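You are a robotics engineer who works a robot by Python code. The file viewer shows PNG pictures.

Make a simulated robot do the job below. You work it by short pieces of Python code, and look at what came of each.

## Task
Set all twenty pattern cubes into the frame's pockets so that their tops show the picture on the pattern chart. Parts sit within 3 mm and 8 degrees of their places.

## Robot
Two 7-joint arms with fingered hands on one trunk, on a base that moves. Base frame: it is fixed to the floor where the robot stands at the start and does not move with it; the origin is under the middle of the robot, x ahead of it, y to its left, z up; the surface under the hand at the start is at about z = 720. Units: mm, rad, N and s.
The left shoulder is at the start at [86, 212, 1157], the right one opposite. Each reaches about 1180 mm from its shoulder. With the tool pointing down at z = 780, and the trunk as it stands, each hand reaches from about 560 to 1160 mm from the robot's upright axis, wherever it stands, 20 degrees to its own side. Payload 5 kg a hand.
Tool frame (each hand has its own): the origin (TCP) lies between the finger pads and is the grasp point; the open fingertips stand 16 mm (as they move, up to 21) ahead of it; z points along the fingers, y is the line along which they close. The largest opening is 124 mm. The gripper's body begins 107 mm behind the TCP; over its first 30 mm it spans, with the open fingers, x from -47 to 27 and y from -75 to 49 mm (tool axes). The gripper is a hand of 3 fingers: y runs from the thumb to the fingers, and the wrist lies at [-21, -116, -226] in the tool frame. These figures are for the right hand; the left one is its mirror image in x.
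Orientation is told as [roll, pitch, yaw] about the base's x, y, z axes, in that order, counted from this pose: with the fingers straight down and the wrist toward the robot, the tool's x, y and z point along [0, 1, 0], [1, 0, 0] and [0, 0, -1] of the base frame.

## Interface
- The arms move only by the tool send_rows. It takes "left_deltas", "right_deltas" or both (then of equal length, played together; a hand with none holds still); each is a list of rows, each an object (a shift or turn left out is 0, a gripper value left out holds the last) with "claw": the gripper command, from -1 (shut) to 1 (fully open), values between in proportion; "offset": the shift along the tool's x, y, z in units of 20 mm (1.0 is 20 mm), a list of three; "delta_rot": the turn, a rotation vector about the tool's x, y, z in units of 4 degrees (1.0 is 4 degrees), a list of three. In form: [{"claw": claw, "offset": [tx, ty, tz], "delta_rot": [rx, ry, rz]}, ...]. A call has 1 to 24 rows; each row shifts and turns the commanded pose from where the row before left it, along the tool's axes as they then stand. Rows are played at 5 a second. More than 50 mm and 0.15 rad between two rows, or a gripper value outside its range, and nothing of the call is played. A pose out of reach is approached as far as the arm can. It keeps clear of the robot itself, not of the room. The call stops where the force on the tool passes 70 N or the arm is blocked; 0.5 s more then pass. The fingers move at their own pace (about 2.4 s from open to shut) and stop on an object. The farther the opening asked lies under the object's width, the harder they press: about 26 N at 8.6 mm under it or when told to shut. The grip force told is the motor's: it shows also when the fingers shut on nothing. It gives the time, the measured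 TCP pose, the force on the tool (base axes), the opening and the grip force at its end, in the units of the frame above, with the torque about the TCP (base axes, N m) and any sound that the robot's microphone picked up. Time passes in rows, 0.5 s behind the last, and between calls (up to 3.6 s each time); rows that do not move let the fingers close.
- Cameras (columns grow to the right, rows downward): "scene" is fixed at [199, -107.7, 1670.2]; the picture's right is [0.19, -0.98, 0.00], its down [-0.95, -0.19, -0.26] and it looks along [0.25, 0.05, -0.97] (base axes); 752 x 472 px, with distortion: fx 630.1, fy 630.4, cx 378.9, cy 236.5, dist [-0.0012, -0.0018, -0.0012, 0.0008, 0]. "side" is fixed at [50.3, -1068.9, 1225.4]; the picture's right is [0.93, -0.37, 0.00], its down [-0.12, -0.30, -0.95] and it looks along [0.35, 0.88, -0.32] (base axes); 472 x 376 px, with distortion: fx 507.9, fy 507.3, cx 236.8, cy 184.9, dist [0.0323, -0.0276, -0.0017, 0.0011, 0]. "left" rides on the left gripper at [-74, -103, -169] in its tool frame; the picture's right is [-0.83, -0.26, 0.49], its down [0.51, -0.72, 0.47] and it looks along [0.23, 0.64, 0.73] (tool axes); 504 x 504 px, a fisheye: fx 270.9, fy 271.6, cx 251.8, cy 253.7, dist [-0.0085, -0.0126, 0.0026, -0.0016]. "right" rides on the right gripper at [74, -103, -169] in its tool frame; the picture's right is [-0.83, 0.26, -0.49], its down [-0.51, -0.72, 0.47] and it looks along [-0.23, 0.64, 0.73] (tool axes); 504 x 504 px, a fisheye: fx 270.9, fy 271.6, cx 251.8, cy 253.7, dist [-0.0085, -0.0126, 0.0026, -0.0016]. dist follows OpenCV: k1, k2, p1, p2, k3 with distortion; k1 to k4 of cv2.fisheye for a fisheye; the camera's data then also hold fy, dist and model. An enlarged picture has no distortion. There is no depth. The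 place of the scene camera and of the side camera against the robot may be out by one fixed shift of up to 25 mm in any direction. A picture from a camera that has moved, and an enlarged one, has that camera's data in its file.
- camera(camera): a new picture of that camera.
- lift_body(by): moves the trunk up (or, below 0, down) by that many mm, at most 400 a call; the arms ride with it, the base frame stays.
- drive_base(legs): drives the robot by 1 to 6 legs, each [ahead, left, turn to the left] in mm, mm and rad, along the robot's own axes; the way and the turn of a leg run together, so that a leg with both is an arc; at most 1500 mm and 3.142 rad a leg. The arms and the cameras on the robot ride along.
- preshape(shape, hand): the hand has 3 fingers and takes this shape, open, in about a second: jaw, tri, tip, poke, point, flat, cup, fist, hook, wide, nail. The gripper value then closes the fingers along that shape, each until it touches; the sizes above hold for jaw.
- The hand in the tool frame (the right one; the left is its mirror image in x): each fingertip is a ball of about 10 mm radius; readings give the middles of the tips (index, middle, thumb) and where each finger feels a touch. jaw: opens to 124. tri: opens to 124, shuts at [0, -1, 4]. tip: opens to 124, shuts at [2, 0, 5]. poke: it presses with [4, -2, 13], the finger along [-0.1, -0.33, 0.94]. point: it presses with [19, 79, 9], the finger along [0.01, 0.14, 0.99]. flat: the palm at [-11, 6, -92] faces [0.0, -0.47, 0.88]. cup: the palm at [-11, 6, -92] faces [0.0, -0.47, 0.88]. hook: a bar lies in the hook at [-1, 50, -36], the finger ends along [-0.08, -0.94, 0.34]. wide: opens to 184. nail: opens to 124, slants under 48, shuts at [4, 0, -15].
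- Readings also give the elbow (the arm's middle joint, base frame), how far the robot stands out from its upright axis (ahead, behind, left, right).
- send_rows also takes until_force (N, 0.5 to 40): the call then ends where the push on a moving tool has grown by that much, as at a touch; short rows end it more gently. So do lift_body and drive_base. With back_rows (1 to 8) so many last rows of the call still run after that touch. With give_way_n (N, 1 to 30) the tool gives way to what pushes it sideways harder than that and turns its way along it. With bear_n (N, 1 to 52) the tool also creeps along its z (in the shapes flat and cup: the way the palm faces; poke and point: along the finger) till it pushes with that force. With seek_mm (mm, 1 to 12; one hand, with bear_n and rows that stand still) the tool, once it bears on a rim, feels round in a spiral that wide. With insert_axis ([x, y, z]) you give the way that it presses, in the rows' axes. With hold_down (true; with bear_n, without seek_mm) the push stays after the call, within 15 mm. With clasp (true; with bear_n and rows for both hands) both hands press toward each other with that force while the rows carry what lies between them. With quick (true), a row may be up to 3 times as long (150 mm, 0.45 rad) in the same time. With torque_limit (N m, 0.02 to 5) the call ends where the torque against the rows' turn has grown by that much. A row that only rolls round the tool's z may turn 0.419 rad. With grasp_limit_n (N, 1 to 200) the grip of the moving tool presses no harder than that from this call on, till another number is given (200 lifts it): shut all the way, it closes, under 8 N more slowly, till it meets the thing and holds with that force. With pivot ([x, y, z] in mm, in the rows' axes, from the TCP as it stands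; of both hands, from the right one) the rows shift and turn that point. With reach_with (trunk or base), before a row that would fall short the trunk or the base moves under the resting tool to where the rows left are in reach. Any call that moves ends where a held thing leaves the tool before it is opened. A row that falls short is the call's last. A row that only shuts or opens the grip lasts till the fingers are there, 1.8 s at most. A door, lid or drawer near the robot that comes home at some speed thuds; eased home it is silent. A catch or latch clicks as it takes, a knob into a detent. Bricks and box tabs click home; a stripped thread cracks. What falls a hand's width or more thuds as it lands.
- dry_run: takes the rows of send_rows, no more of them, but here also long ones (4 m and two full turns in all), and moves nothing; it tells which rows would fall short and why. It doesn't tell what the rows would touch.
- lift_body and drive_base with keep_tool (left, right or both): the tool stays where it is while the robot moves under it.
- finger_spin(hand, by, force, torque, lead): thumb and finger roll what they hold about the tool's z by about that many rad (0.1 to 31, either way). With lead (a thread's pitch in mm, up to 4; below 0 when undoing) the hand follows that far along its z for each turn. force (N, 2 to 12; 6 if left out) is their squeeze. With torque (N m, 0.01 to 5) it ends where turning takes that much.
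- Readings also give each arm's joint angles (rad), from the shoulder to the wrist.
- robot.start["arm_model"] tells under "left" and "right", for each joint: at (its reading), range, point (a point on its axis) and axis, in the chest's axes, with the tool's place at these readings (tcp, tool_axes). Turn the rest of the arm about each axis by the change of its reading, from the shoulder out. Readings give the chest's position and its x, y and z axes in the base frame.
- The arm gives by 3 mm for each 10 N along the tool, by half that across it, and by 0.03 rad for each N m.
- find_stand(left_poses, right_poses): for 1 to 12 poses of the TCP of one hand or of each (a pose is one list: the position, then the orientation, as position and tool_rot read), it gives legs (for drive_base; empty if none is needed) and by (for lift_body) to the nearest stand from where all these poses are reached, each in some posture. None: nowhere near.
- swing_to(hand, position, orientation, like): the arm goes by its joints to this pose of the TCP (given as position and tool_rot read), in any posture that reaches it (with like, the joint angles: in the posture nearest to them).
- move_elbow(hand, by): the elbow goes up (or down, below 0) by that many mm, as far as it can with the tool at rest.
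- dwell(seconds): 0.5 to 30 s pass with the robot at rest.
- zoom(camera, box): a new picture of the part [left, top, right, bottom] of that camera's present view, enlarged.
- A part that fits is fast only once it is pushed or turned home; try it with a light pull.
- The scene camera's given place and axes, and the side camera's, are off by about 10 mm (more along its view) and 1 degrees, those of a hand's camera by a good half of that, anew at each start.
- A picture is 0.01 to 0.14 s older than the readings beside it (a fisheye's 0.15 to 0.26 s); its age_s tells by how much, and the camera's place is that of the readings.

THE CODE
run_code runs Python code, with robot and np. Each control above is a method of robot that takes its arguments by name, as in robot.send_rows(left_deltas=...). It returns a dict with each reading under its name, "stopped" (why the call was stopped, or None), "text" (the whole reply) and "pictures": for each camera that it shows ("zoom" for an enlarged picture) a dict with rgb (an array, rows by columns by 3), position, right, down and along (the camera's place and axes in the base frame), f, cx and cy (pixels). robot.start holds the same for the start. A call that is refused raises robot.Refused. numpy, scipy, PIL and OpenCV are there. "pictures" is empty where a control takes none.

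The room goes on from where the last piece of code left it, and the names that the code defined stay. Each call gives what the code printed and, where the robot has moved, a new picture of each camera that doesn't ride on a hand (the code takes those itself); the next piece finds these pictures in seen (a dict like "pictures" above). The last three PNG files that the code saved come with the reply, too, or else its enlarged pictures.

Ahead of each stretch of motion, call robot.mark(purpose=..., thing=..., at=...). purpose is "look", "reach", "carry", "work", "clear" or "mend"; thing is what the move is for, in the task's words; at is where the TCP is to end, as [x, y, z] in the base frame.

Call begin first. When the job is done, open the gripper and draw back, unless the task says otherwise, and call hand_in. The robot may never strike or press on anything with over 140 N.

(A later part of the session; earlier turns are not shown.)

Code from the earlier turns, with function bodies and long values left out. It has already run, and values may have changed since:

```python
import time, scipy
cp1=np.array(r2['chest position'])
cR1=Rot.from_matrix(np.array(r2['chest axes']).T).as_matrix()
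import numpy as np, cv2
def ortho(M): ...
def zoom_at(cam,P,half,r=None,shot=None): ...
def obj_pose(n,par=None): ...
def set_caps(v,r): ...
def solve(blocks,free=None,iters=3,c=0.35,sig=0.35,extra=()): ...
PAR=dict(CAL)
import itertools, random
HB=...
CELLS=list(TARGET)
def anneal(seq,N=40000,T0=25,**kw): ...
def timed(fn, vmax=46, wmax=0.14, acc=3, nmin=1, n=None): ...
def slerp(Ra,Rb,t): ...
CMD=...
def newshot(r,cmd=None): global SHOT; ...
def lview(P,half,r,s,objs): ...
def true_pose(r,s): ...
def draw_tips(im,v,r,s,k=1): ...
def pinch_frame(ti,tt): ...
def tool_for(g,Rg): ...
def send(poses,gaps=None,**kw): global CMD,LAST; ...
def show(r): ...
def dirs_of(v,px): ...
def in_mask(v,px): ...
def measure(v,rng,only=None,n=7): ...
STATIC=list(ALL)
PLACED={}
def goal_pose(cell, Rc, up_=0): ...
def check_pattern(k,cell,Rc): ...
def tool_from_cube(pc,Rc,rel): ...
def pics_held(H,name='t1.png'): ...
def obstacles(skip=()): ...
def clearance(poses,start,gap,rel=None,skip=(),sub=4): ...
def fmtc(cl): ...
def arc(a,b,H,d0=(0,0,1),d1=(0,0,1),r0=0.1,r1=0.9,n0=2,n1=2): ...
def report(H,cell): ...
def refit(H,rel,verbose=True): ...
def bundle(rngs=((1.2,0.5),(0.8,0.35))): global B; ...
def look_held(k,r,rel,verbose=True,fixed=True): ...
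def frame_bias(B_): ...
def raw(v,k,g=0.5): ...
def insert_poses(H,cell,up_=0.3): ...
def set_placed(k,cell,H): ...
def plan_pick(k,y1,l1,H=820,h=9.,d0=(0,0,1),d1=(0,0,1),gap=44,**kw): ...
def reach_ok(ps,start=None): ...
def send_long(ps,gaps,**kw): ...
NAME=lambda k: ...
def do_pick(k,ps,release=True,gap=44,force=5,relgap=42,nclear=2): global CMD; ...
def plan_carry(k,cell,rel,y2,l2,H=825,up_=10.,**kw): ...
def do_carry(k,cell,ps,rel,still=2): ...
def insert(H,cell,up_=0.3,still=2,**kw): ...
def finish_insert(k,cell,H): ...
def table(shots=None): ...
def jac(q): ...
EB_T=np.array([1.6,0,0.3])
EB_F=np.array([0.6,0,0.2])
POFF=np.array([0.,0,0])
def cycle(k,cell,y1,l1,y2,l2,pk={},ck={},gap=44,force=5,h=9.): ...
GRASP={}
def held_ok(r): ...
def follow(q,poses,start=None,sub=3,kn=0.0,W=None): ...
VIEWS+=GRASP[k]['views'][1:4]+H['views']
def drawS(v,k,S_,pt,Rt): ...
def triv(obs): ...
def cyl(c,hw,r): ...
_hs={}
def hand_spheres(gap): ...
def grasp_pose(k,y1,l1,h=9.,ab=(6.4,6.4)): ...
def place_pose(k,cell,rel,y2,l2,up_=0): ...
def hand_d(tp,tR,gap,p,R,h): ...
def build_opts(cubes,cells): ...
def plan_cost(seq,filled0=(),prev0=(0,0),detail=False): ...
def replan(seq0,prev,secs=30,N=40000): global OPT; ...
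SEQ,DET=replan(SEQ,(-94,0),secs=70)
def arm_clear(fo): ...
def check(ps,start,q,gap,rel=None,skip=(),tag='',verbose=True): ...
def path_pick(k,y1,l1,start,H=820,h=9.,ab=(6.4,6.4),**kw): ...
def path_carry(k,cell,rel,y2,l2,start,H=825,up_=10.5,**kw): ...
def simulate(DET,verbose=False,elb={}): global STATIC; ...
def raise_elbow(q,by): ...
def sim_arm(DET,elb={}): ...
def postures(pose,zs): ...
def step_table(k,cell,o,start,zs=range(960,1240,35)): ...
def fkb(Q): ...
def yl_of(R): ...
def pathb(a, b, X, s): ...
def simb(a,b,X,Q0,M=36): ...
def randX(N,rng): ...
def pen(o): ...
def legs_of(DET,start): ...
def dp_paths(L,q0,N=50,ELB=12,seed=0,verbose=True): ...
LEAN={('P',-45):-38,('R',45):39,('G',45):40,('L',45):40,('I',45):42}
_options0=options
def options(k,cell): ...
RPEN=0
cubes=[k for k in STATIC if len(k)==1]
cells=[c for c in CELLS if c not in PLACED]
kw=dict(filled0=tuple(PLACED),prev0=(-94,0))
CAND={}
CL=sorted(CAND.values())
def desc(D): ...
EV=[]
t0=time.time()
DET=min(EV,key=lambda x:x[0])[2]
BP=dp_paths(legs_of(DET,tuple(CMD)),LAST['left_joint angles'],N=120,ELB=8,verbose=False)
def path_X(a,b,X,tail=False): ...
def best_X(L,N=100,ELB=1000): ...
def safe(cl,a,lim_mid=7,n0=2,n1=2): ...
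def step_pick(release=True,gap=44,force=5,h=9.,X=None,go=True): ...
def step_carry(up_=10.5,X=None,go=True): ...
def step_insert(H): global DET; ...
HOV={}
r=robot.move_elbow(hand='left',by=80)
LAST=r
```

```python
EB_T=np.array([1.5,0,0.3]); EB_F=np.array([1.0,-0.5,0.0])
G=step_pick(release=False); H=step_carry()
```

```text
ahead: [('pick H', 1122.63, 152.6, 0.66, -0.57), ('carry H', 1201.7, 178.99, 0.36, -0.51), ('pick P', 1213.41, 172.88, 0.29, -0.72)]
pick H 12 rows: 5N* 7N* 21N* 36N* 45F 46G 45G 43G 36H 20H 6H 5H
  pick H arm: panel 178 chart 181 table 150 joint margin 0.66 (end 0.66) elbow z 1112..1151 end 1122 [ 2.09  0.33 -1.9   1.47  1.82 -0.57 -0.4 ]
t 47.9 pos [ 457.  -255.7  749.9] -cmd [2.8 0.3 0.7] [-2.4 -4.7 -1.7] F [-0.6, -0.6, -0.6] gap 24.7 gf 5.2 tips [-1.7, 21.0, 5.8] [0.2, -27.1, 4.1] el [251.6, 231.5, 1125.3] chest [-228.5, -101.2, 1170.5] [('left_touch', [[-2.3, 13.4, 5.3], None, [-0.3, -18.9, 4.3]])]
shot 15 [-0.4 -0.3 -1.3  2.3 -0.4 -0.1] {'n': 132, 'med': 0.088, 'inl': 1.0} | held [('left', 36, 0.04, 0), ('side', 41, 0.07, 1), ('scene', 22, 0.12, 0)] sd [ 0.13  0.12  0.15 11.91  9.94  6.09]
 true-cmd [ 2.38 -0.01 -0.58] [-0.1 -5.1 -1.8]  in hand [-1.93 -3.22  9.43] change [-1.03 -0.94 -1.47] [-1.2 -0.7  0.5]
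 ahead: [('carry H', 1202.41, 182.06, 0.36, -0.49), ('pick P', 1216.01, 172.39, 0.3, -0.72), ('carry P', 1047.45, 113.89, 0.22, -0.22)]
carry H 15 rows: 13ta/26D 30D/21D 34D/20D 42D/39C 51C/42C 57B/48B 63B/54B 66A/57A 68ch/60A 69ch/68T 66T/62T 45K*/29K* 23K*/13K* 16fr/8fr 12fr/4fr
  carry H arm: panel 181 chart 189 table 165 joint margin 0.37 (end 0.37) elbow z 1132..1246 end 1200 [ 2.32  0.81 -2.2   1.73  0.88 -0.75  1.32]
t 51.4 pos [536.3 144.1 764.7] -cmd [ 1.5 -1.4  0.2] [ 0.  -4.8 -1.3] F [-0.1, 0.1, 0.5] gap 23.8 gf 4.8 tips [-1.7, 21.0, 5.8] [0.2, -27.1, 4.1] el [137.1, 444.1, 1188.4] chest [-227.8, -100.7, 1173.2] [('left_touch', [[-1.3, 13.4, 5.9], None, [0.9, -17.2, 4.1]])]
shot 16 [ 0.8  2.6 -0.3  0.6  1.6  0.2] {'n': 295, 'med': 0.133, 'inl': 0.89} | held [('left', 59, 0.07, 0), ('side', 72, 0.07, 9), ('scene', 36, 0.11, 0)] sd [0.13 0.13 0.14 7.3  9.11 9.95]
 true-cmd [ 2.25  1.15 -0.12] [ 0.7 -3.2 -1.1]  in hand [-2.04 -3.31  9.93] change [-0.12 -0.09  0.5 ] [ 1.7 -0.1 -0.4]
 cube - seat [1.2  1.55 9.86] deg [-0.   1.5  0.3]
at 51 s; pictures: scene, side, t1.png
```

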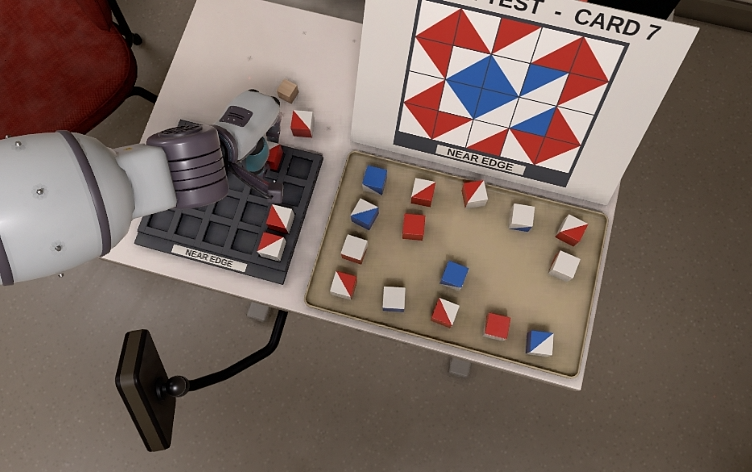

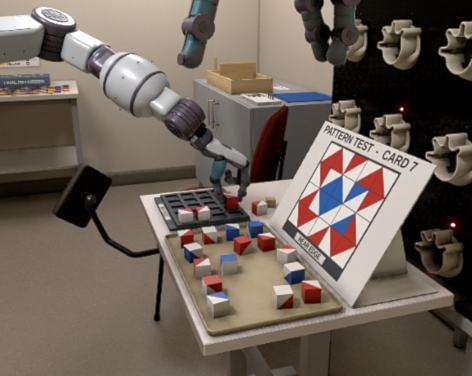

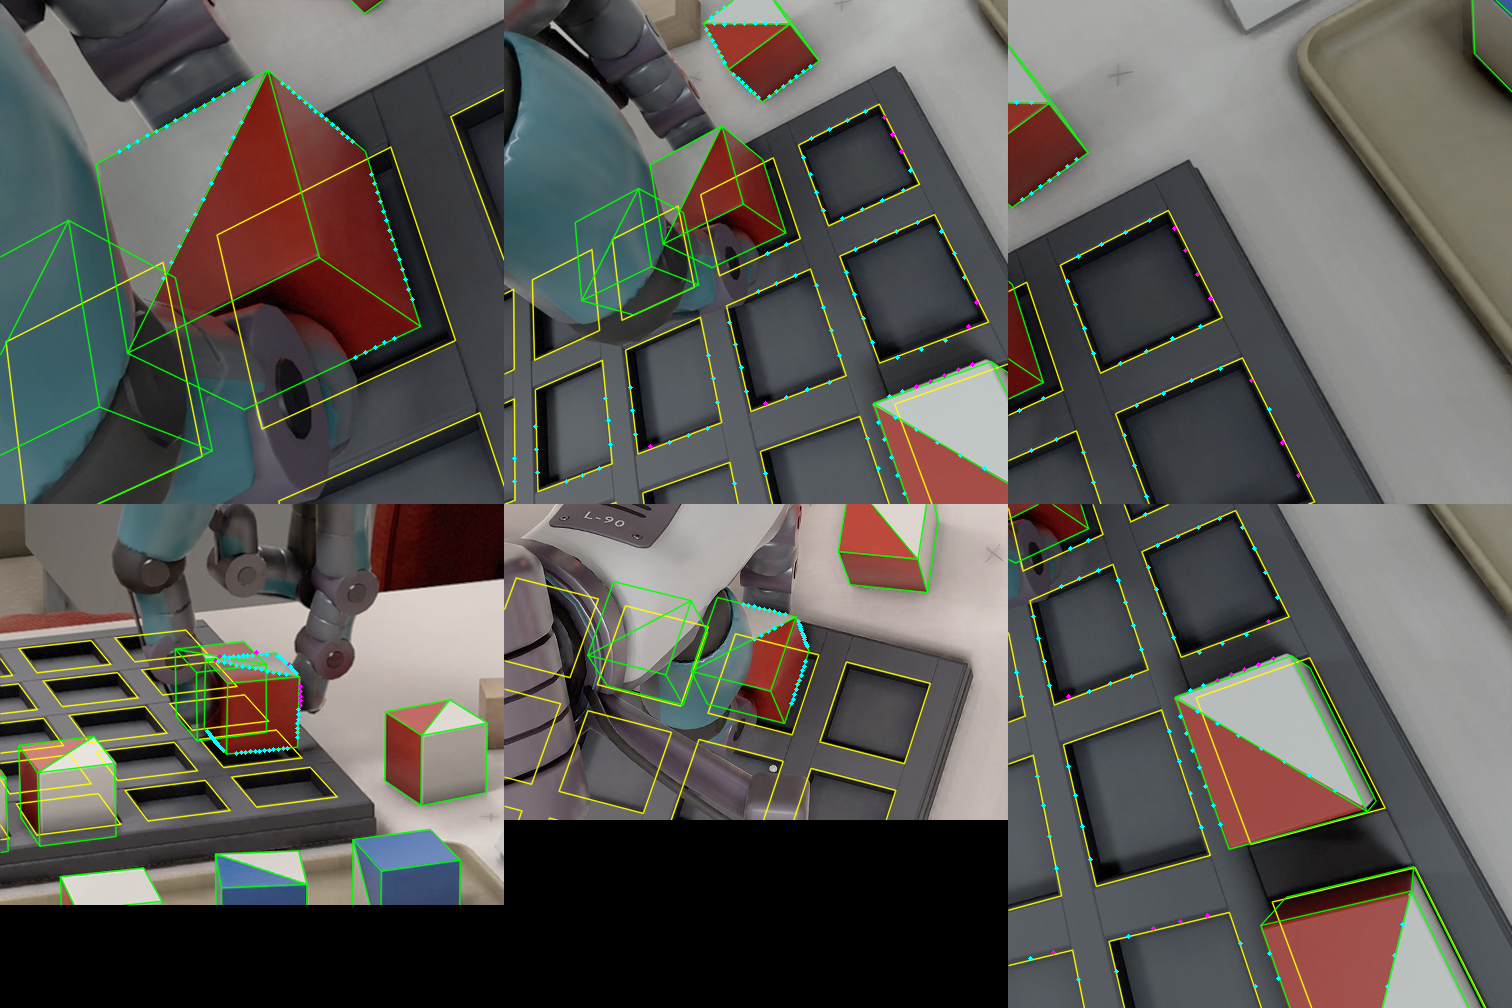

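```python
ok,H2=step_insert(H)
```

```text
t 53.0 pos [535.4 143.2 755.9] -cmd [ 2.1 -0.7  0.9] [ 3.9 -0.2  6.3] F [0.8, 0.2, 0.1] gap 23.8 gf 4.9 tips [-1.7, 21.0, 5.8] [0.2, -27.1, 4.1] el [134.4, 441.0, 1180.6] chest [-227.9, -100.8, 1173.2] [('left_touch', [[-1.8, 14.3, 6.0], None, [0.4, -18.4, 4.4]])]
 mean force [-0.03, -0.01, -0.19]
shot 17 [ 1.2  1.9 -0.1  0.3  0.4 -2.2] {'n': 269, 'med': 0.131, 'inl': 0.88} | held [('left', 39, 0.05, 0), ('side', 46, 0.05, 8), ('scene', 25, 0.12, 0)] sd [ 0.23  0.21  0.17 10.11 13.49 13.83]
 true-cmd [3.27 1.15 0.76] [4.2 0.2 4.2]  in hand [-2.04 -3.28  9.96] change [0.   0.03 0.03] [ 0.1  0.5 -0.2]
 cube - seat [1.02 0.02 1.16] deg [0.7 0.3 0.5]
SEATED
at 53 s; pictures: scene, side, t1.png
```

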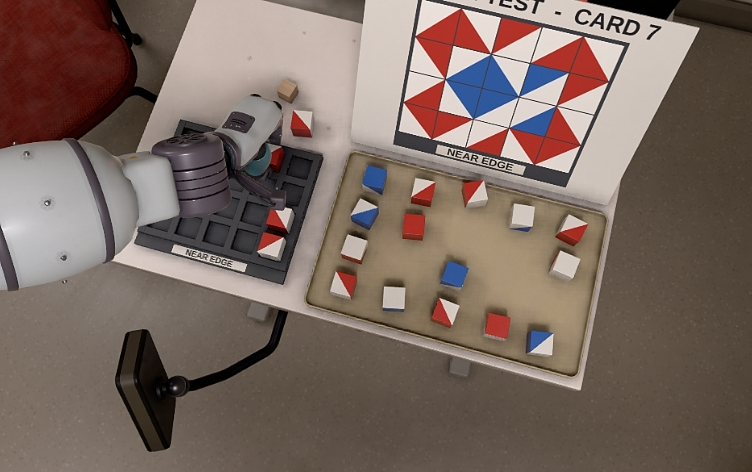

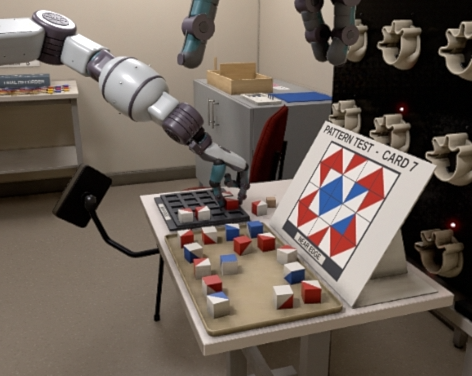

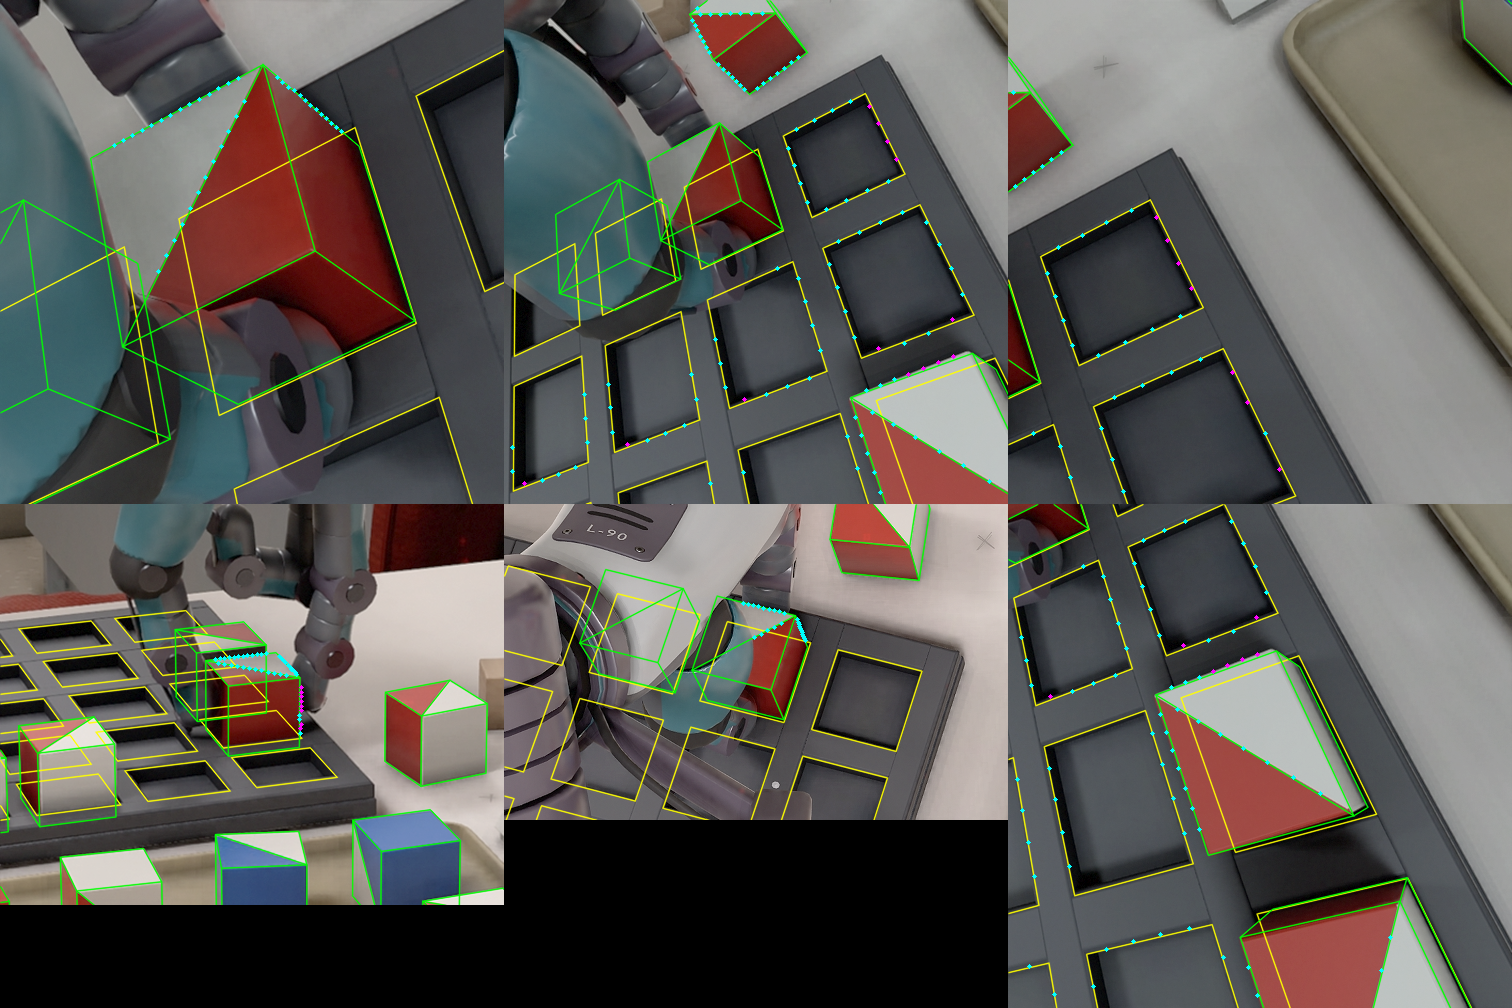

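```python
VIEWS+=GRASP['H']['views'][1:4]+H['views']
def snap_placed(names=None):
    # refit seated cubes from the scene camera, where it sees them
    vs=[]
    for cell,n in PLACED.items():
        if names is not None and n not in names: continue
        v=zoom_at('scene',obj_pose(n)[0]+[0,0,10],62); v['objs']=list(STATIC); v['only']=[n]; v['n']=10; set_caps(v,LAST)
        bl=measure(v,2,[n])
        if bl and len(bl[0]['w'])>=25:
            for rng,c in ((2.5,1.2),(1.2,.5),(.8,.35)): bl=measure(v,rng,[n]); st,_=solve(bl,free=[n],c=c)
            pg=goal_pose(cell,obj_pose(n)[1])[0]; print(' ',n,cell,(PAR[n][:2]-pg[:2]).round(2),round(np.degrees(PAR[n][2]/1000),1),st); vs.append(v); SNAP[n]=v
    return vs
SNAP={}
VIEWS+=snap_placed(['M*','N*']); bundle()
DRIFT=np.array([0.5,0,0])
def insert_poses(H,cell,up_=0.3):
    pg,Rg=goal_pose(cell,H['Rc'],up_); pg=pg+POFF-DRIFT; check_pattern(H['name'][0],cell,Rg)
    D=Rg@H['Rc'].T; p0,Ra=CMD; arm=H['pt']-H['pc']
    p1=p0+(pg+D@arm-H['pt']); return p0,Ra,p1,D@Ra,p1[2]-p0[2]
table([9,10,11,12,13,14,15,16])
EB_T=np.array([1.8,0,0.2])
step_pick(go=False)
```

```text
M* (3, 4) [ 0.85 -0.76] -0.1 {'n': 46, 'med': 0.032, 'inl': 1.0}
  N* (2, 4) [0.13 0.16] 0.2 {'n': 26, 'med': 0.029, 'inl': 1.0}
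{'n': 8203, 'med': 0.097, 'inl': 0.93}
scene [  0.26  -4.4    2.54   2.47 -15.18  -0.44] [1.35 1.15 2.24 1.29 1.12 1.36]
side [ 3.45 -3.86 19.38 -0.91  4.09  3.9 ] [1.77 1.8  2.03 0.35 1.34 0.6 ]
left [ -0.08  -1.93  -1.75 -16.46   7.5    1.8 ] [0.49 0.49 1.87 1.07 1.06 1.23]
size [31.63] [0.05]
ztray [722.67] [1.85]
ztable [718.54] [1.85]
frame [467.19 193.81 734.24 -72.32  46.09  34.67] [0.46 0.46 1.85 1.44 0.07 0.06]
zpocket [728.72] [1.85]
9 25.0 true [1.6 0.3 1.2] [ 2. -3.  3.] read [ 2.1 -0.8  0.1] [ 1. -4.  3.] fk [2.9 1.2 1.1] [ 2. -3.  3.] [1.765, 0.424, -1.47, 1.648, 1.363, -0.874, -0.22] [-228.2, -101.8, 1168.5]
10 28.1 true [ 0.4  0.5 -0.2] [ 3. -6. -1.] read [ 0.5  0.7 -0.2] [ 3. -6. -1.] fk [ 1.3  1.4 -1.1] [ 3. -4.  1.] [1.681, 0.969, -1.309, 1.693, 1.888, -1.093, -1.073] [-228.3, -101.7, 1168.9]
11 29.7 true [ 1.8 -1.1  0. ] [ 2. -7. -3.] read [ 0.5 -1.3  0.5] [ 1. -6. -3.] fk [ 2.1 -0.7 -0.2] [ 1. -5. -3.] [1.672, 0.962, -1.311, 1.686, 1.885, -1.086, -1.068] [-228.3, -101.7, 1168.9]
12 35.5 true [ 1.4 -0.1  0.3] [-1. -5.  0.] read [ 1.1 -1.   1.1] [-0. -5.  2.] fk [ 2.6  1.7 -1.8] [ 1. -2.  2.] [1.777, 0.25, -1.475, 1.478, 1.522, -0.923, -0.492] [-227.9, -101.1, 1170.6]
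13 38.9 true [ 0.9 -0.9  0.1] [-1. -2. -3.] read [0.1 0.1 0.6] [-1. -2. -3.] fk [ 1.7 -0.7  0.7] [-2. -1. -3.] [1.709, 0.888, -1.304, 1.569, 1.887, -1.133, -1.098] [-226.6, -100.6, 1168.2]
14 40.7 true [ 1.3 -1.  -0.6] [ 4. -4.  2.] read [ 0.9 -0.7  0. ] [ 5. -5.  2.] fk [2.  0.7 1.1] [ 2. -6.  4.] [1.695, 0.894, -1.302, 1.574, 1.873, -1.114, -1.098] [-226.7, -100.6, 1168.2]
15 47.9 true [ 2.3 -0.1 -0.1] [-2. -5. -1.] read [2.8 0.3 0.7] [-2. -5. -2.] fk [ 2.7  1.  -3.7] [ 0. -3. -2.] [2.082, 0.326, -1.902, 1.464, 1.822, -0.569, -0.412] [-228.5, -101.2, 1170.5]
16 51.4 true [1.8 0.3 0.2] [ 0. -4. -1.] read [ 1.5 -1.4  0.2] [ 0. -5. -1.] fk [ 1.1  1.1 -7.4] [-1.  1. -0.] [2.264, 0.829, -2.131, 1.721, 0.866, -0.766, 1.283] [-227.8, -100.7, 1173.2]
Traceback (most recent call last):
  File "code52", line 23, in <module>
    step_pick(go=False)
    ~~~~~~~~~^^^^^^^^^^
  File "code49", line 17, in step_pick
    if X is None: X=best_X(L)
                    ~~~~~~^^^
  File "code49", line 9, in best_X
    bp=dp_paths(L[:6],LAST['left_joint angles'],N=N,ELB=ELB,verbose=False)
  File "code45", line 57, in dp_paths
    st=list(states); c0,q_,h0=min(states,key=lambda x:x[0])
                              ~~~^^^^^^^^^^^^^^^^^^^^^^^^^^
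ValueError: min() iterable argument is empty
at 53 s; pictures: 221_zoom.png, 222_zoom.png
```

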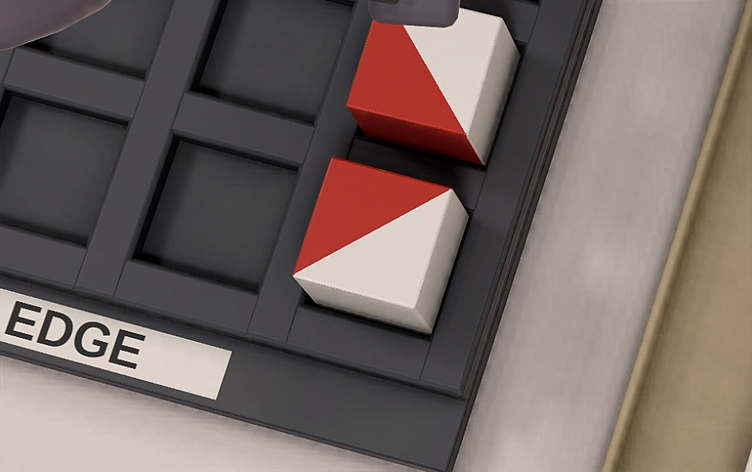

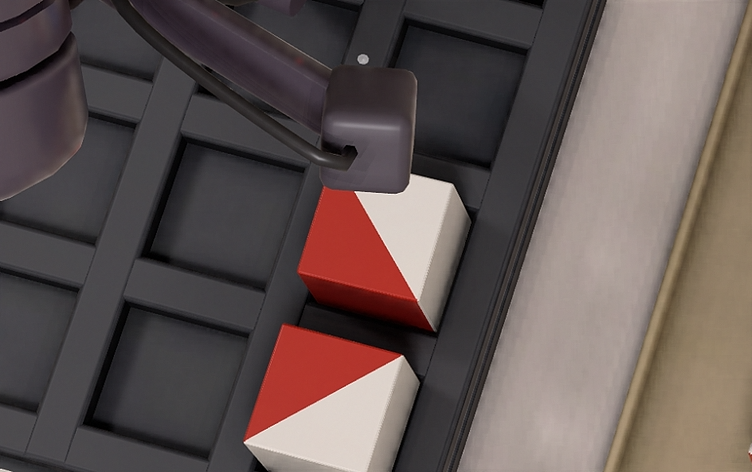

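```python
def upd_chest():
    global cp1,cR1
    cp1=np.array(LAST['chest position']); cR1=ortho(np.array(LAST['chest axes']).T)
upd_chest(); print(cp1,cR1[:,0],fkb(np.array([LAST['left_joint angles']]))[0]-CMD[0],LAST['left_joint angles'])
L=legs_of(DET,tuple(CMD))
rng=np.random.default_rng(0); X=randX(400,rng); o=simb(L[0][1],L[0][2],X,np.tile(LAST['left_joint angles'],(400,1)))
for i in np.argsort(-o['mg'])[:5]: print(X[i].round(2),{f:round(float(o[f][i]),2) for f in ('el','dp','dc','mg','w6','rows')},o['Q'][i].round(2))
print({f:round(float(o[f][0]),2) for f in ('el','dp','dc','mg','w6','rows')})
BP=dp_paths(L[:8],LAST['left_joint angles'],N=150,ELB=10)
```

```text
[-227.9 -100.8 1173.2] [ 0.846  0.    -0.534] [[3.382 0.246 0.973]] [2.239, 0.831, -2.121, 1.728, 0.799, -0.77, 1.325]
[925.4  841.16  57.49   0.18   0.74   0.5    0.8   12.49] {'el': 1199.85, 'dp': 165.46, 'dc': 186.75, 'mg': 0.25, 'w6': -0.77, 'rows': 11.7} [ 2.26  0.07 -2.21  1.83  1.05 -1.74  1.79]
[936.08 877.    42.05   0.31   0.61   0.43   0.73  -7.43] {'el': 1198.24, 'dp': 165.46, 'dc': 186.75, 'mg': 0.24, 'w6': -0.77, 'rows': 12.32} [ 2.25  0.07 -2.21  1.83  1.04 -1.74  1.79]
[909.97 887.55  42.02   0.21   0.51   0.32   0.88  -3.66] {'el': 1199.21, 'dp': 165.46, 'dc': 186.75, 'mg': 0.24, 'w6': -0.77, 'rows': 10.87} [ 2.26  0.07 -2.21  1.83  1.05 -1.74  1.79]
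[923.7  828.42  46.99   0.48   0.78   0.43   0.73   8.49] {'el': 1194.86, 'dp': 165.46, 'dc': 186.75, 'mg': 0.24, 'w6': -0.77, 'rows': 11.28} [ 2.25  0.08 -2.2   1.83  1.04 -1.75  1.78]
[931.67 830.35  26.42   0.29   0.74   0.5    0.8    0.24] {'el': 1193.28, 'dp': 165.46, 'dc': 186.75, 'mg': 0.24, 'w6': -0.77, 'rows': 11.6} [ 2.24  0.08 -2.2   1.83  1.03 -1.75  1.78]
{'el': 1173.52, 'dp': 165.46, 'dc': 186.75, 'mg': 0.19, 'w6': -0.77, 'rows': 8.25}
cost 79.25812337917694
('pick P', [915.51, 886.38, 34.94, 0.28, 0.82, 0.39, 0.89, -1.23], {'el': 1198.83, 'dp': 165.46, 'dc': 186.75, 'mg': 0.24, 'w6': -0.77, 'rows': 10.93})
('carry P', [846.5, 883.46, -0.74, 0.25, 0.87, 0.13, 0.9, -14.68], {'el': 1077.89, 'dp': 113.56, 'dc': 259.39, 'mg': 0.25, 'w6': -0.24, 'rows': 13.96})
('pick R', [924.18, 908.55, -31.27, 0.23, 0.64, 0.18, 0.48, -16.23], {'el': 1023.68, 'dp': 49.3, 'dc': 271.52, 'mg': 0.31, 'w6': -0.24, 'rows': 13.48})
('carry R', [904.02, 847.57, 13.62, 0.24, 0.65, 0.13, 0.9, -0.97], {'el': 1072.1, 'dp': 49.52, 'dc': 254.9, 'mg': 0.31, 'w6': -0.46, 'rows': 20.31})
('pick A', [885.5, 883.04, -33.07, 0.25, 0.74, 0.13, 0.5, 6.38], {'el': 1092.75, 'dp': 95.02, 'dc': 170.14, 'mg': 0.29, 'w6': -0.2, 'rows': 10.45})
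('carry A', [822.0, 822.0, 0.0, 0.1, 0.9, 0.1, 0.9, 0.0], {'el': 1092.78, 'dp': 95.29, 'dc': 169.93, 'mg': 0.65, 'w6': -0.2, 'rows': 16.9})
('pick L', [822.0, 822.0, 0.0, 0.1, 0.9, 0.1, 0.9, 0.0], {'el': 1019.02, 'dp': 112.92, 'dc': 30.52, 'mg': 0.48, 'w6': -0.29, 'rows': 13.36})
('carry L', [822.0, 822.0, 0.0, 0.1, 0.9, 0.1, 0.9, 0.0], {'el': 1049.79, 'dp': 93.79, 'dc': 30.44, 'mg': 0.48, 'w6': -0.34, 'rows': 12.41})
at 53 s; pictures: none, as the robot has not moved
```

```python
def best_X(L,N=160,ELB=1000):
    upd_chest()
    for n,seed in ((6,0),(6,1),(4,2),(3,3),(2,4),(1,5)):
        try: bp=dp_paths(L[:n],LAST['left_joint angles'],N=N,ELB=ELB,verbose=False,seed=seed); break
        except ValueError: print('no path for horizon',n)
    print(' ahead:',[(h if h[0]=='elbow' else (h[0],)+tuple(h[2][f] for f in ('el','dp','mg','w6'))) for h in bp[2][:4]]); assert bp[2][0][0]!='elbow'; return bp[2][0][1]
G=step_pick(); pics_held(G)
```

```text
ahead: [('pick P', 1200.14, 165.46, 0.24, -0.77), ('carry P', 1074.19, 113.7, 0.25, -0.25), ('pick R', 1020.04, 47.35, 0.34, -0.25), ('carry R', 1067.83, 47.59, 0.29, -0.33)]
pick P 13 rows: 4H* 9H* 37H* 77H* 99 99 99 99 91P 66P 27P 6P 4P
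  pick P arm: panel 174 chart 276 table 113 joint margin 0.24 (end 0.27) elbow z 1187..1276 end 1199 [ 2.26  0.07 -2.21  1.83  1.05 -1.74  1.79]
t 58.8 pos [354.2 -99.  746.8] -cmd [ 2.7 -0.5 -1.6] [-2.7 -4.8  3.6] F [-0.4, 0.5, -0.5] gap 29.0 gf 4.9 tips [-2.2, 22.3, 4.8] [0.5, -25.3, 3.1] el [266.3, 114.8, 1196.7] chest [-227.8, -100.4, 1170.3] [('left_touch', [[-2.3, 15.1, 4.6], None, [0.5, -16.8, 4.1]])]
shot 18 [ 0.2 -0.2 -0.5 -0.8  0.8 -0.4] {'n': 235, 'med': 0.111, 'inl': 1.0} | held [('left', 29, 0.09, 1), ('side', 20, 0.1, 0)] sd [ 0.34  0.63  0.38 24.69 15.61 25.49]
 true-cmd [ 2.87 -0.7  -2.11] [-3.6 -4.   3.2]  in hand [ 2.01 -1.61 11.51] change [ 1.8   0.7  -1.37] [ 0.9 -1.  -0.5]
at 59 s; pictures: scene, side, t1.png
```

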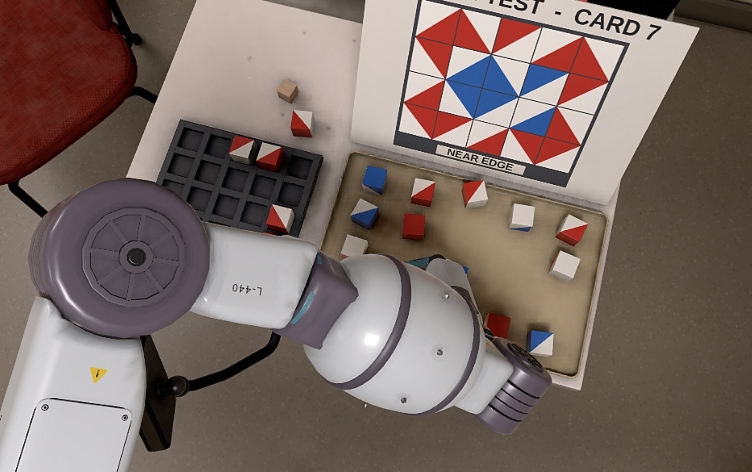

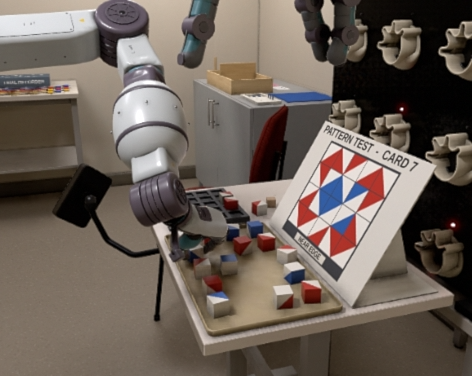

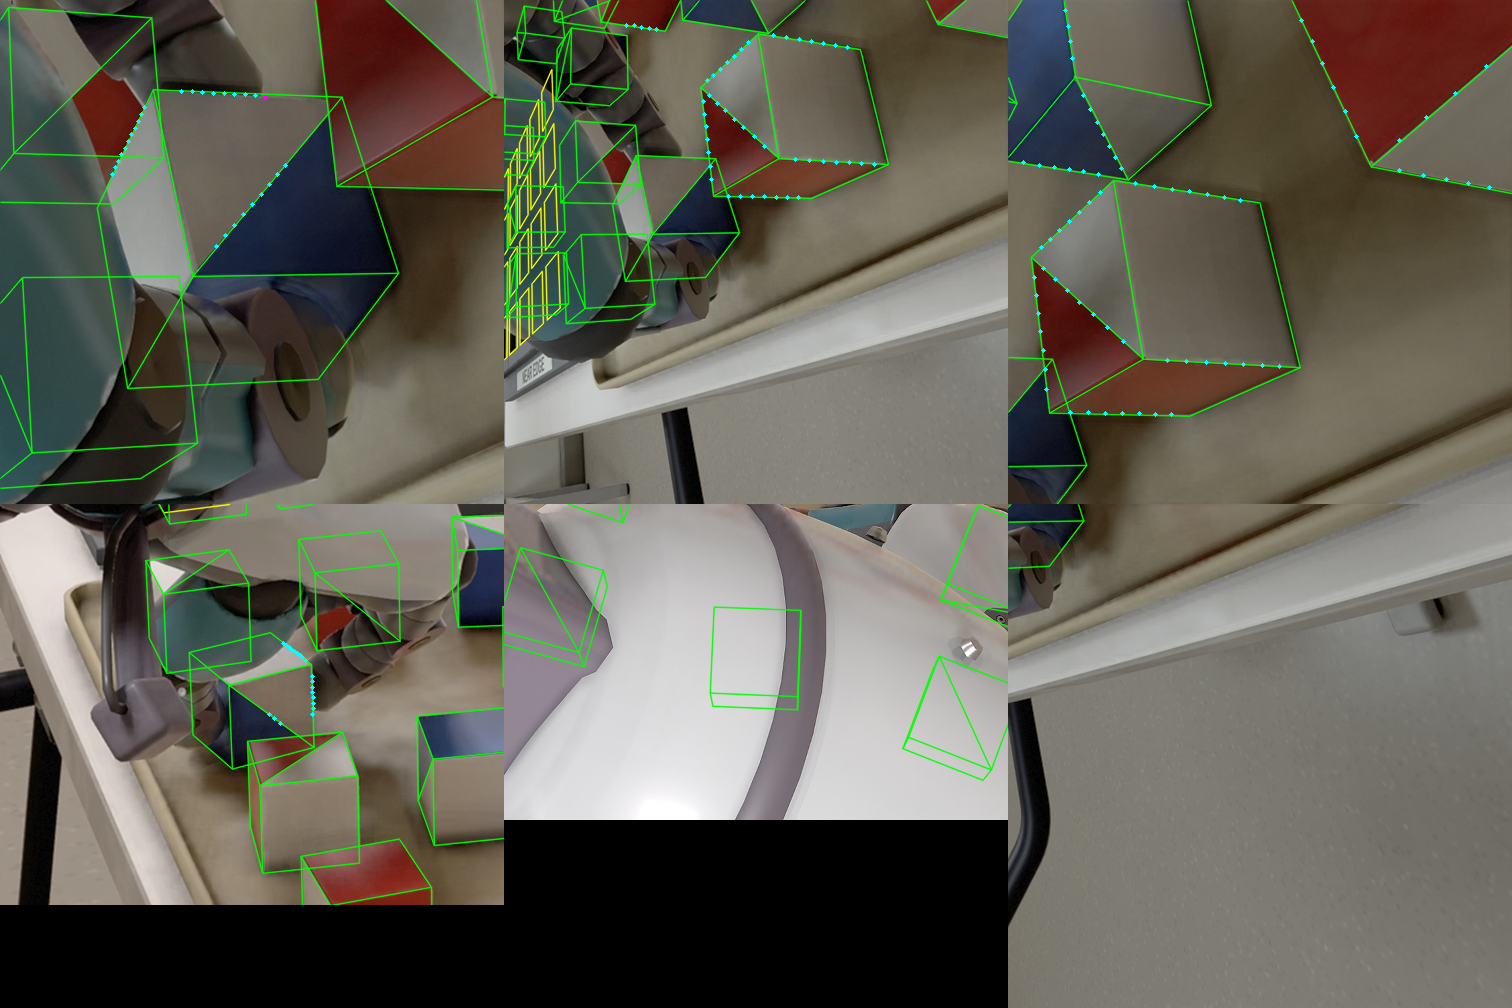

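```python
EB_F=np.array([1.5,0,0.0])
H=step_carry(up_=12)
```

```text
ahead: [('carry P', 1077.98, 108.38, 0.26, -0.21), ('pick R', 1022.48, 48.75, 0.28, -0.25), ('carry R', 1053.75, 49.06, 0.33, -0.3), ('pick A', 1059.59, 82.81, 0.41, -0.27)]
carry P 18 rows: 14ta/35ri 32ta/39O 55Q/40O 59J/42J 59J/42J 60J/43J 63J/45J 66J/49J 70J/53F 74F/56F 81F/62F 77N*/65N* 74N*/62N* 68N*/56N* 45N*/27N* 26M*/12N* 22fr/10fr 18fr/6fr
  carry P arm: panel 110 chart 341 table 69 joint margin 0.26 (end 0.49) elbow z 1077..1258 end 1077 [ 1.74  1.2  -1.66  1.75  2.37 -0.22 -0.02]
t 63.2 pos [442.4 156.7 765.5] -cmd [ 1.4 -0.5  0.1] [ 0.4 -2.2  3.1] F [1.0, 0.4, -0.3] gap 27.2 gf 5.1 tips [-2.1, 22.8, 4.5] [-1.3, -25.0, 3.6] el [-22.8, 545.3, 1070.3] chest [-227.3, -100.0, 1167.6] [('left_touch', [[-2.4, 15.0, 4.9], None, [-0.5, -16.8, 3.7]])]
shot 19 [-0.1  1.7 -0.3  0.4  1.1 -1.8] {'n': 509, 'med': 0.099, 'inl': 0.95} | held [('left', 63, 0.06, 0), ('side', 52, 0.09, 0), ('scene', 63, 0.08, 0)] sd [0.09 0.08 0.11 6.82 6.93 6.79]
 true-cmd [ 1.25  1.23 -0.14] [ 0.8 -1.   1.3]  in hand [ 2.14 -1.21 12.76] change [0.12 0.39 1.25] [-0.6  1.  -0.9]
 cube - seat [ 0.15  0.34 10.97] deg [1.  0.3 1.1]
at 63 s; pictures: scene, side, t1.png
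```

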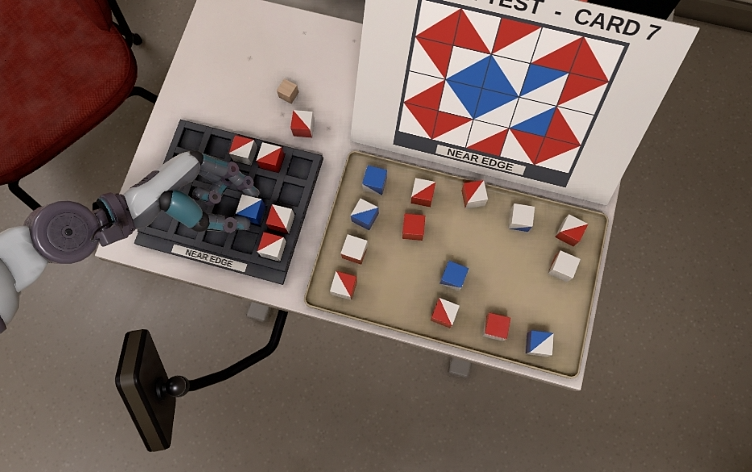

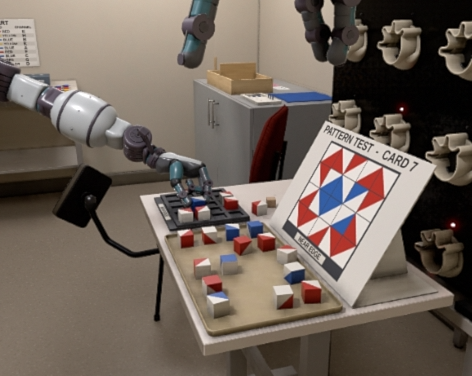

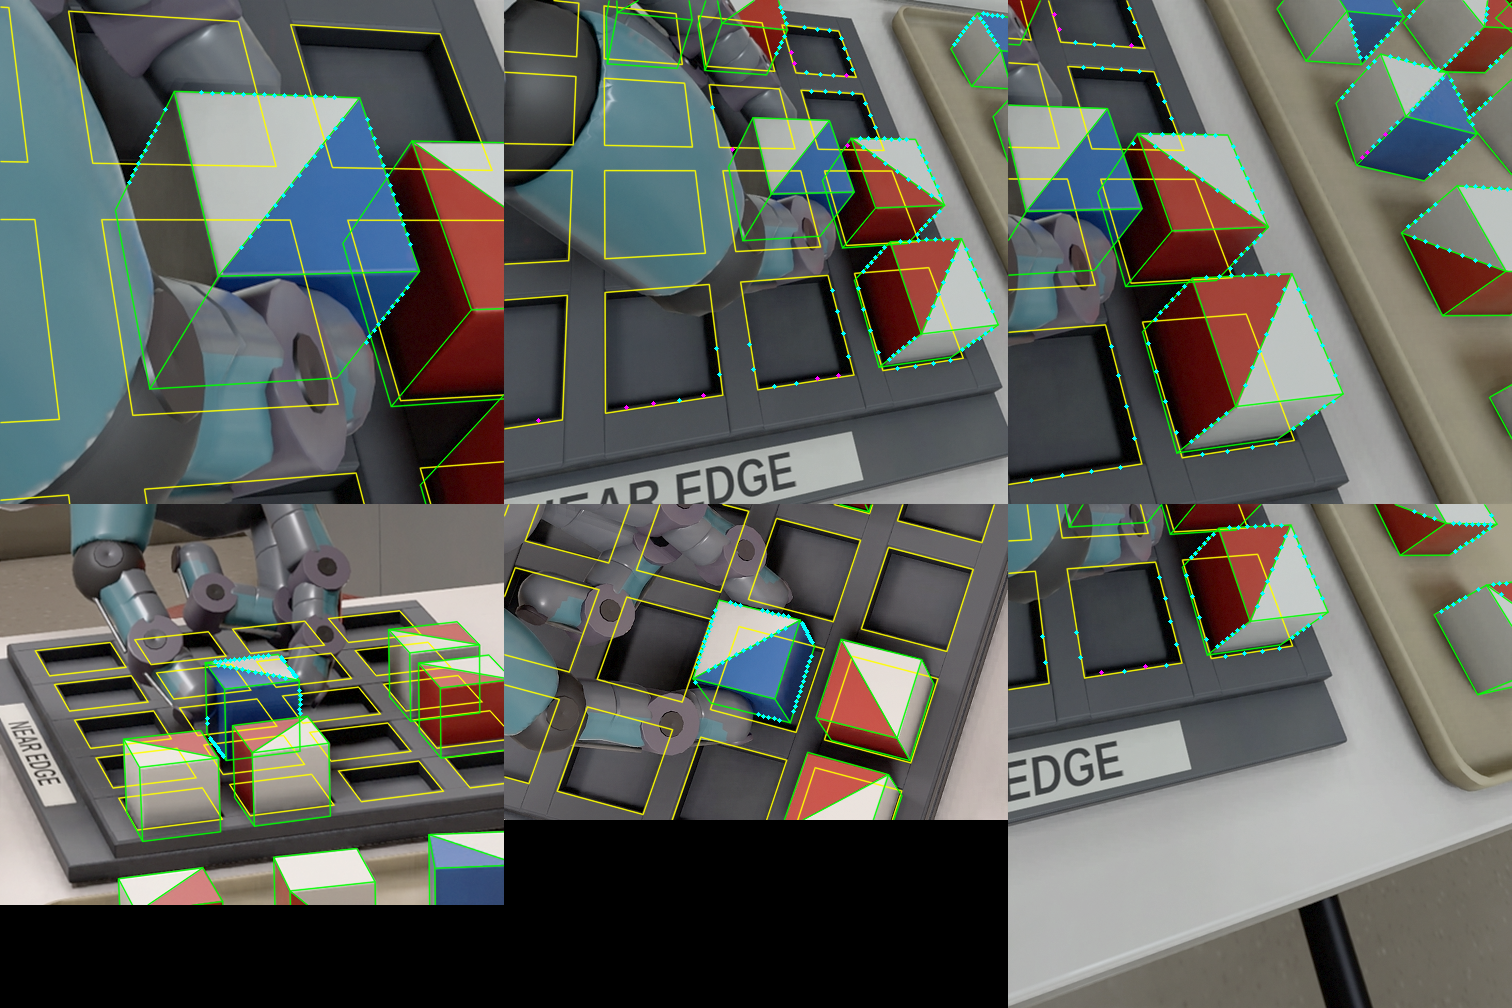

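```python
ok,H2=step_insert(H)
if ok:
    VIEWS+=GRASP['P']['views'][1:4]+H['views']; bundle(); step_pick(go=False)
```

```text
t 65.0 pos [442.  158.3 755.6] -cmd [1.5 1.3 1.1] [ 2.2 -0.1  6.6] F [-0.4, -0.6, 0.3] gap 27.2 gf 4.5 tips [-2.1, 21.9, 4.3] [-1.3, -25.0, 3.6] el [-29.3, 544.8, 1050.4] chest [-227.2, -100.1, 1167.6] [('left_touch', [[-2.1, 15.4, 4.0], None, [0.3, -17.3, 4.0]])]
 mean force [0.79, -0.33, 0.13]
shot 20 [-0.2  0.7 -0.7 -0.3 -0.2 -2.7] {'n': 471, 'med': 0.109, 'inl': 0.95} | held [('left', 64, 0.05, 0), ('side', 31, 0.07, 0), ('scene', 41, 0.03, 0)] sd [0.12 0.1  0.11 8.64 9.36 7.26]
 true-cmd [1.3  2.03 0.32] [ 1.8 -0.3  3.9]  in hand [ 2.16 -1.18 12.99] change [0.02 0.04 0.23] [-0.1  0.1 -0.1]
 cube - seat [-0.4   0.64  0.6 ] deg [0.2 0.1 0.3]
SEATED
{'n': 9020, 'med': 0.094, 'inl': 0.93}
scene [  0.13  -4.3    3.49   2.71 -14.92  -1.05] [1.24 1.06 1.57 1.21 1.06 1.11]
side [ 4.19 -4.29 20.47 -0.86  3.47  3.71] [1.41 1.6  1.22 0.34 1.1  0.54]
left [ -0.05  -1.76  -2.84 -16.84   7.25   1.58] [0.39 0.39 0.88 0.88 0.94 1.05]
size [31.62] [0.04]
ztray [723.79] [0.79]
ztable [719.75] [0.79]
frame [467.19 193.71 735.27 -71.86  46.09  34.65] [0.38 0.39 0.79 1.18 0.06 0.06]
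zpocket [729.91] [0.79]
 ahead: [('pick R', 1013.25, 44.63, 0.34, -0.25), ('carry R', 1057.99, 44.93, 0.34, -0.36), ('pick A', 1062.13, 84.46, 0.39, -0.27), ('carry A', 1071.16, 84.55, 0.69, -0.27)]
pick R 16 rows: 4P* 10P* 39P* 80P* 99 99 99 99 99 99 99 99 70R 28R 5R 4R
  pick R arm: panel 43 chart 351 table 70 joint margin 0.34 (end 0.45) elbow z 1010..1180 end 1010 [ 1.8   0.59 -1.77  2.07  0.26 -0.9   2.18]
at 65 s; pictures: scene, side, t1.png
```

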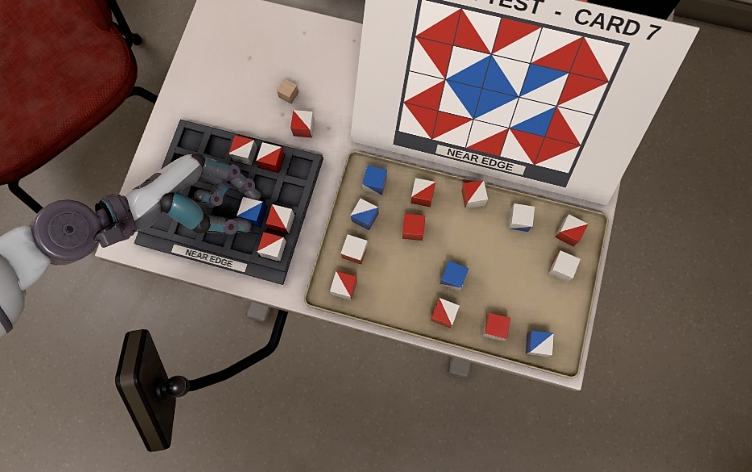

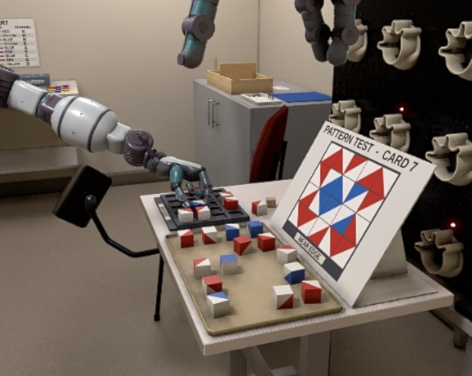

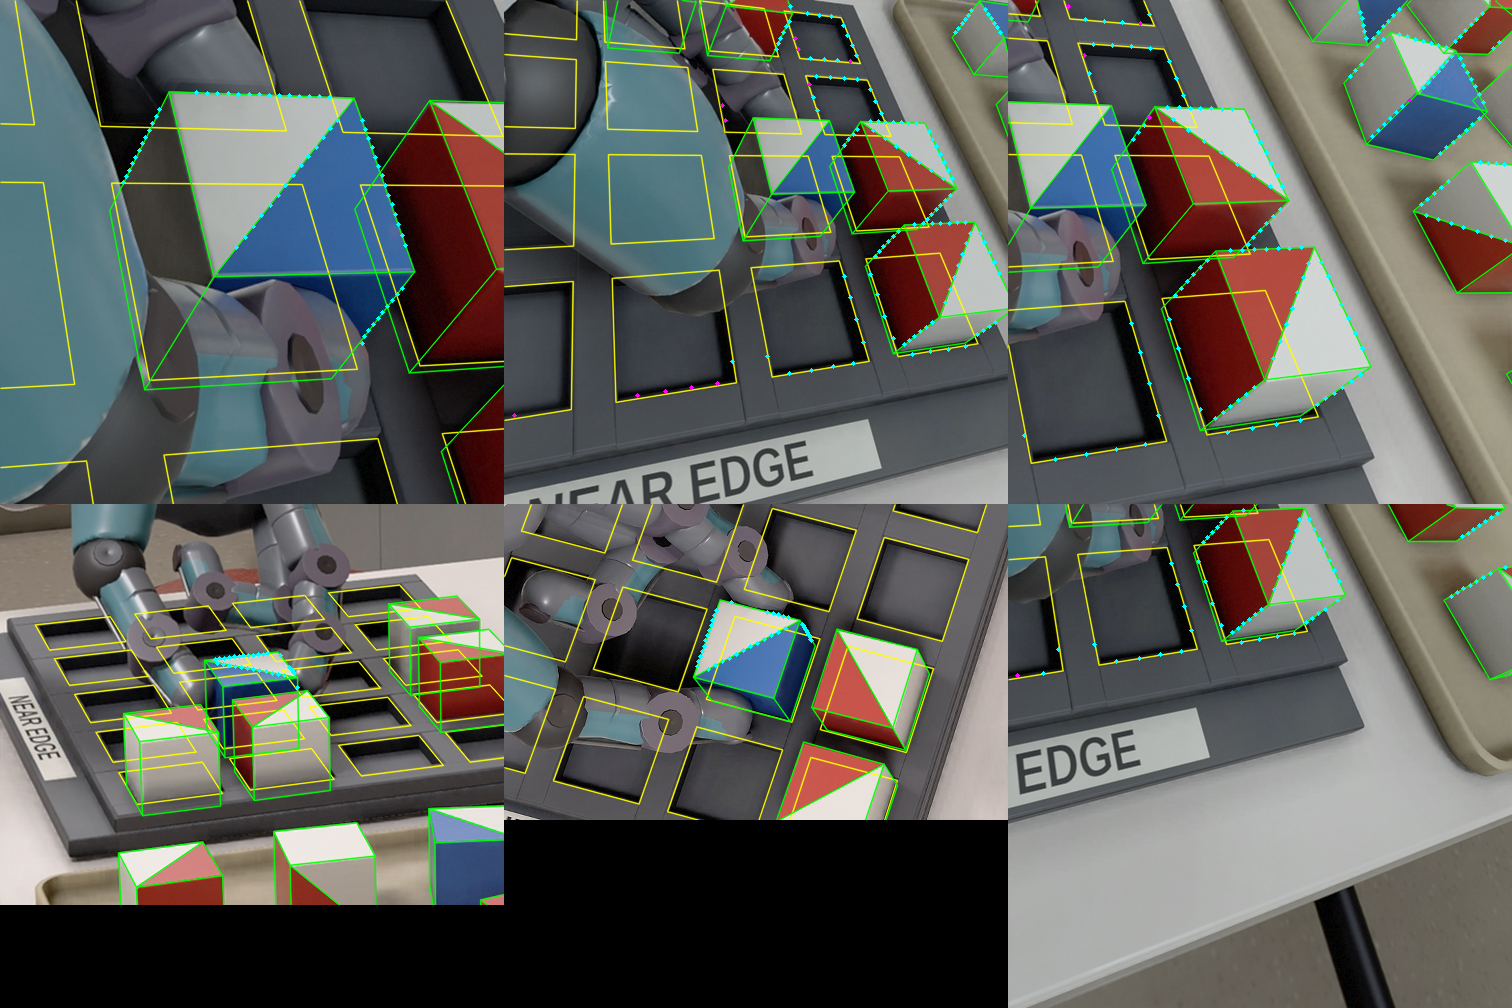

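```python
def sens(a,b,X,ds=(-25,-12,0,12,25)):
    Q=np.array([raise_elbow(LAST['left_joint angles'],d) for d in ds]); o=simb(a,b,np.tile(X,(len(Q),1)),Q)
    print(' sens',{f:o[f].round(2).tolist() for f in ('el','dp','mg','w6')}); return o
L=legs_of(DET,tuple(CMD)); XR=best_X(L); print(XR); o=sens(L[0][1],L[0][2],XR)
if o['dp'].min()>20:
    G=step_pick(X=XR); pics_held(G); step_carry(go=False)
```

```text
ahead: [('pick R', 1013.25, 44.63, 0.34, -0.25), ('carry R', 1057.99, 44.93, 0.34, -0.36), ('pick A', 1062.13, 84.46, 0.39, -0.27), ('carry A', 1071.16, 84.55, 0.69, -0.27)]
[927.258 933.938  30.448   0.536   0.836   0.261   0.75   -3.658]
 sens {'el': [949.07, 982.45, 1013.25, 1346.82, 1327.85], 'dp': [13.91, 29.06, 44.63, 106.8, 106.8], 'mg': [0.34, 0.34, 0.34, -0.29, -0.18], 'w6': [-0.31, -0.28, -0.25, 0.87, 0.83]}
at 65 s; pictures: none, as the robot has not moved
```

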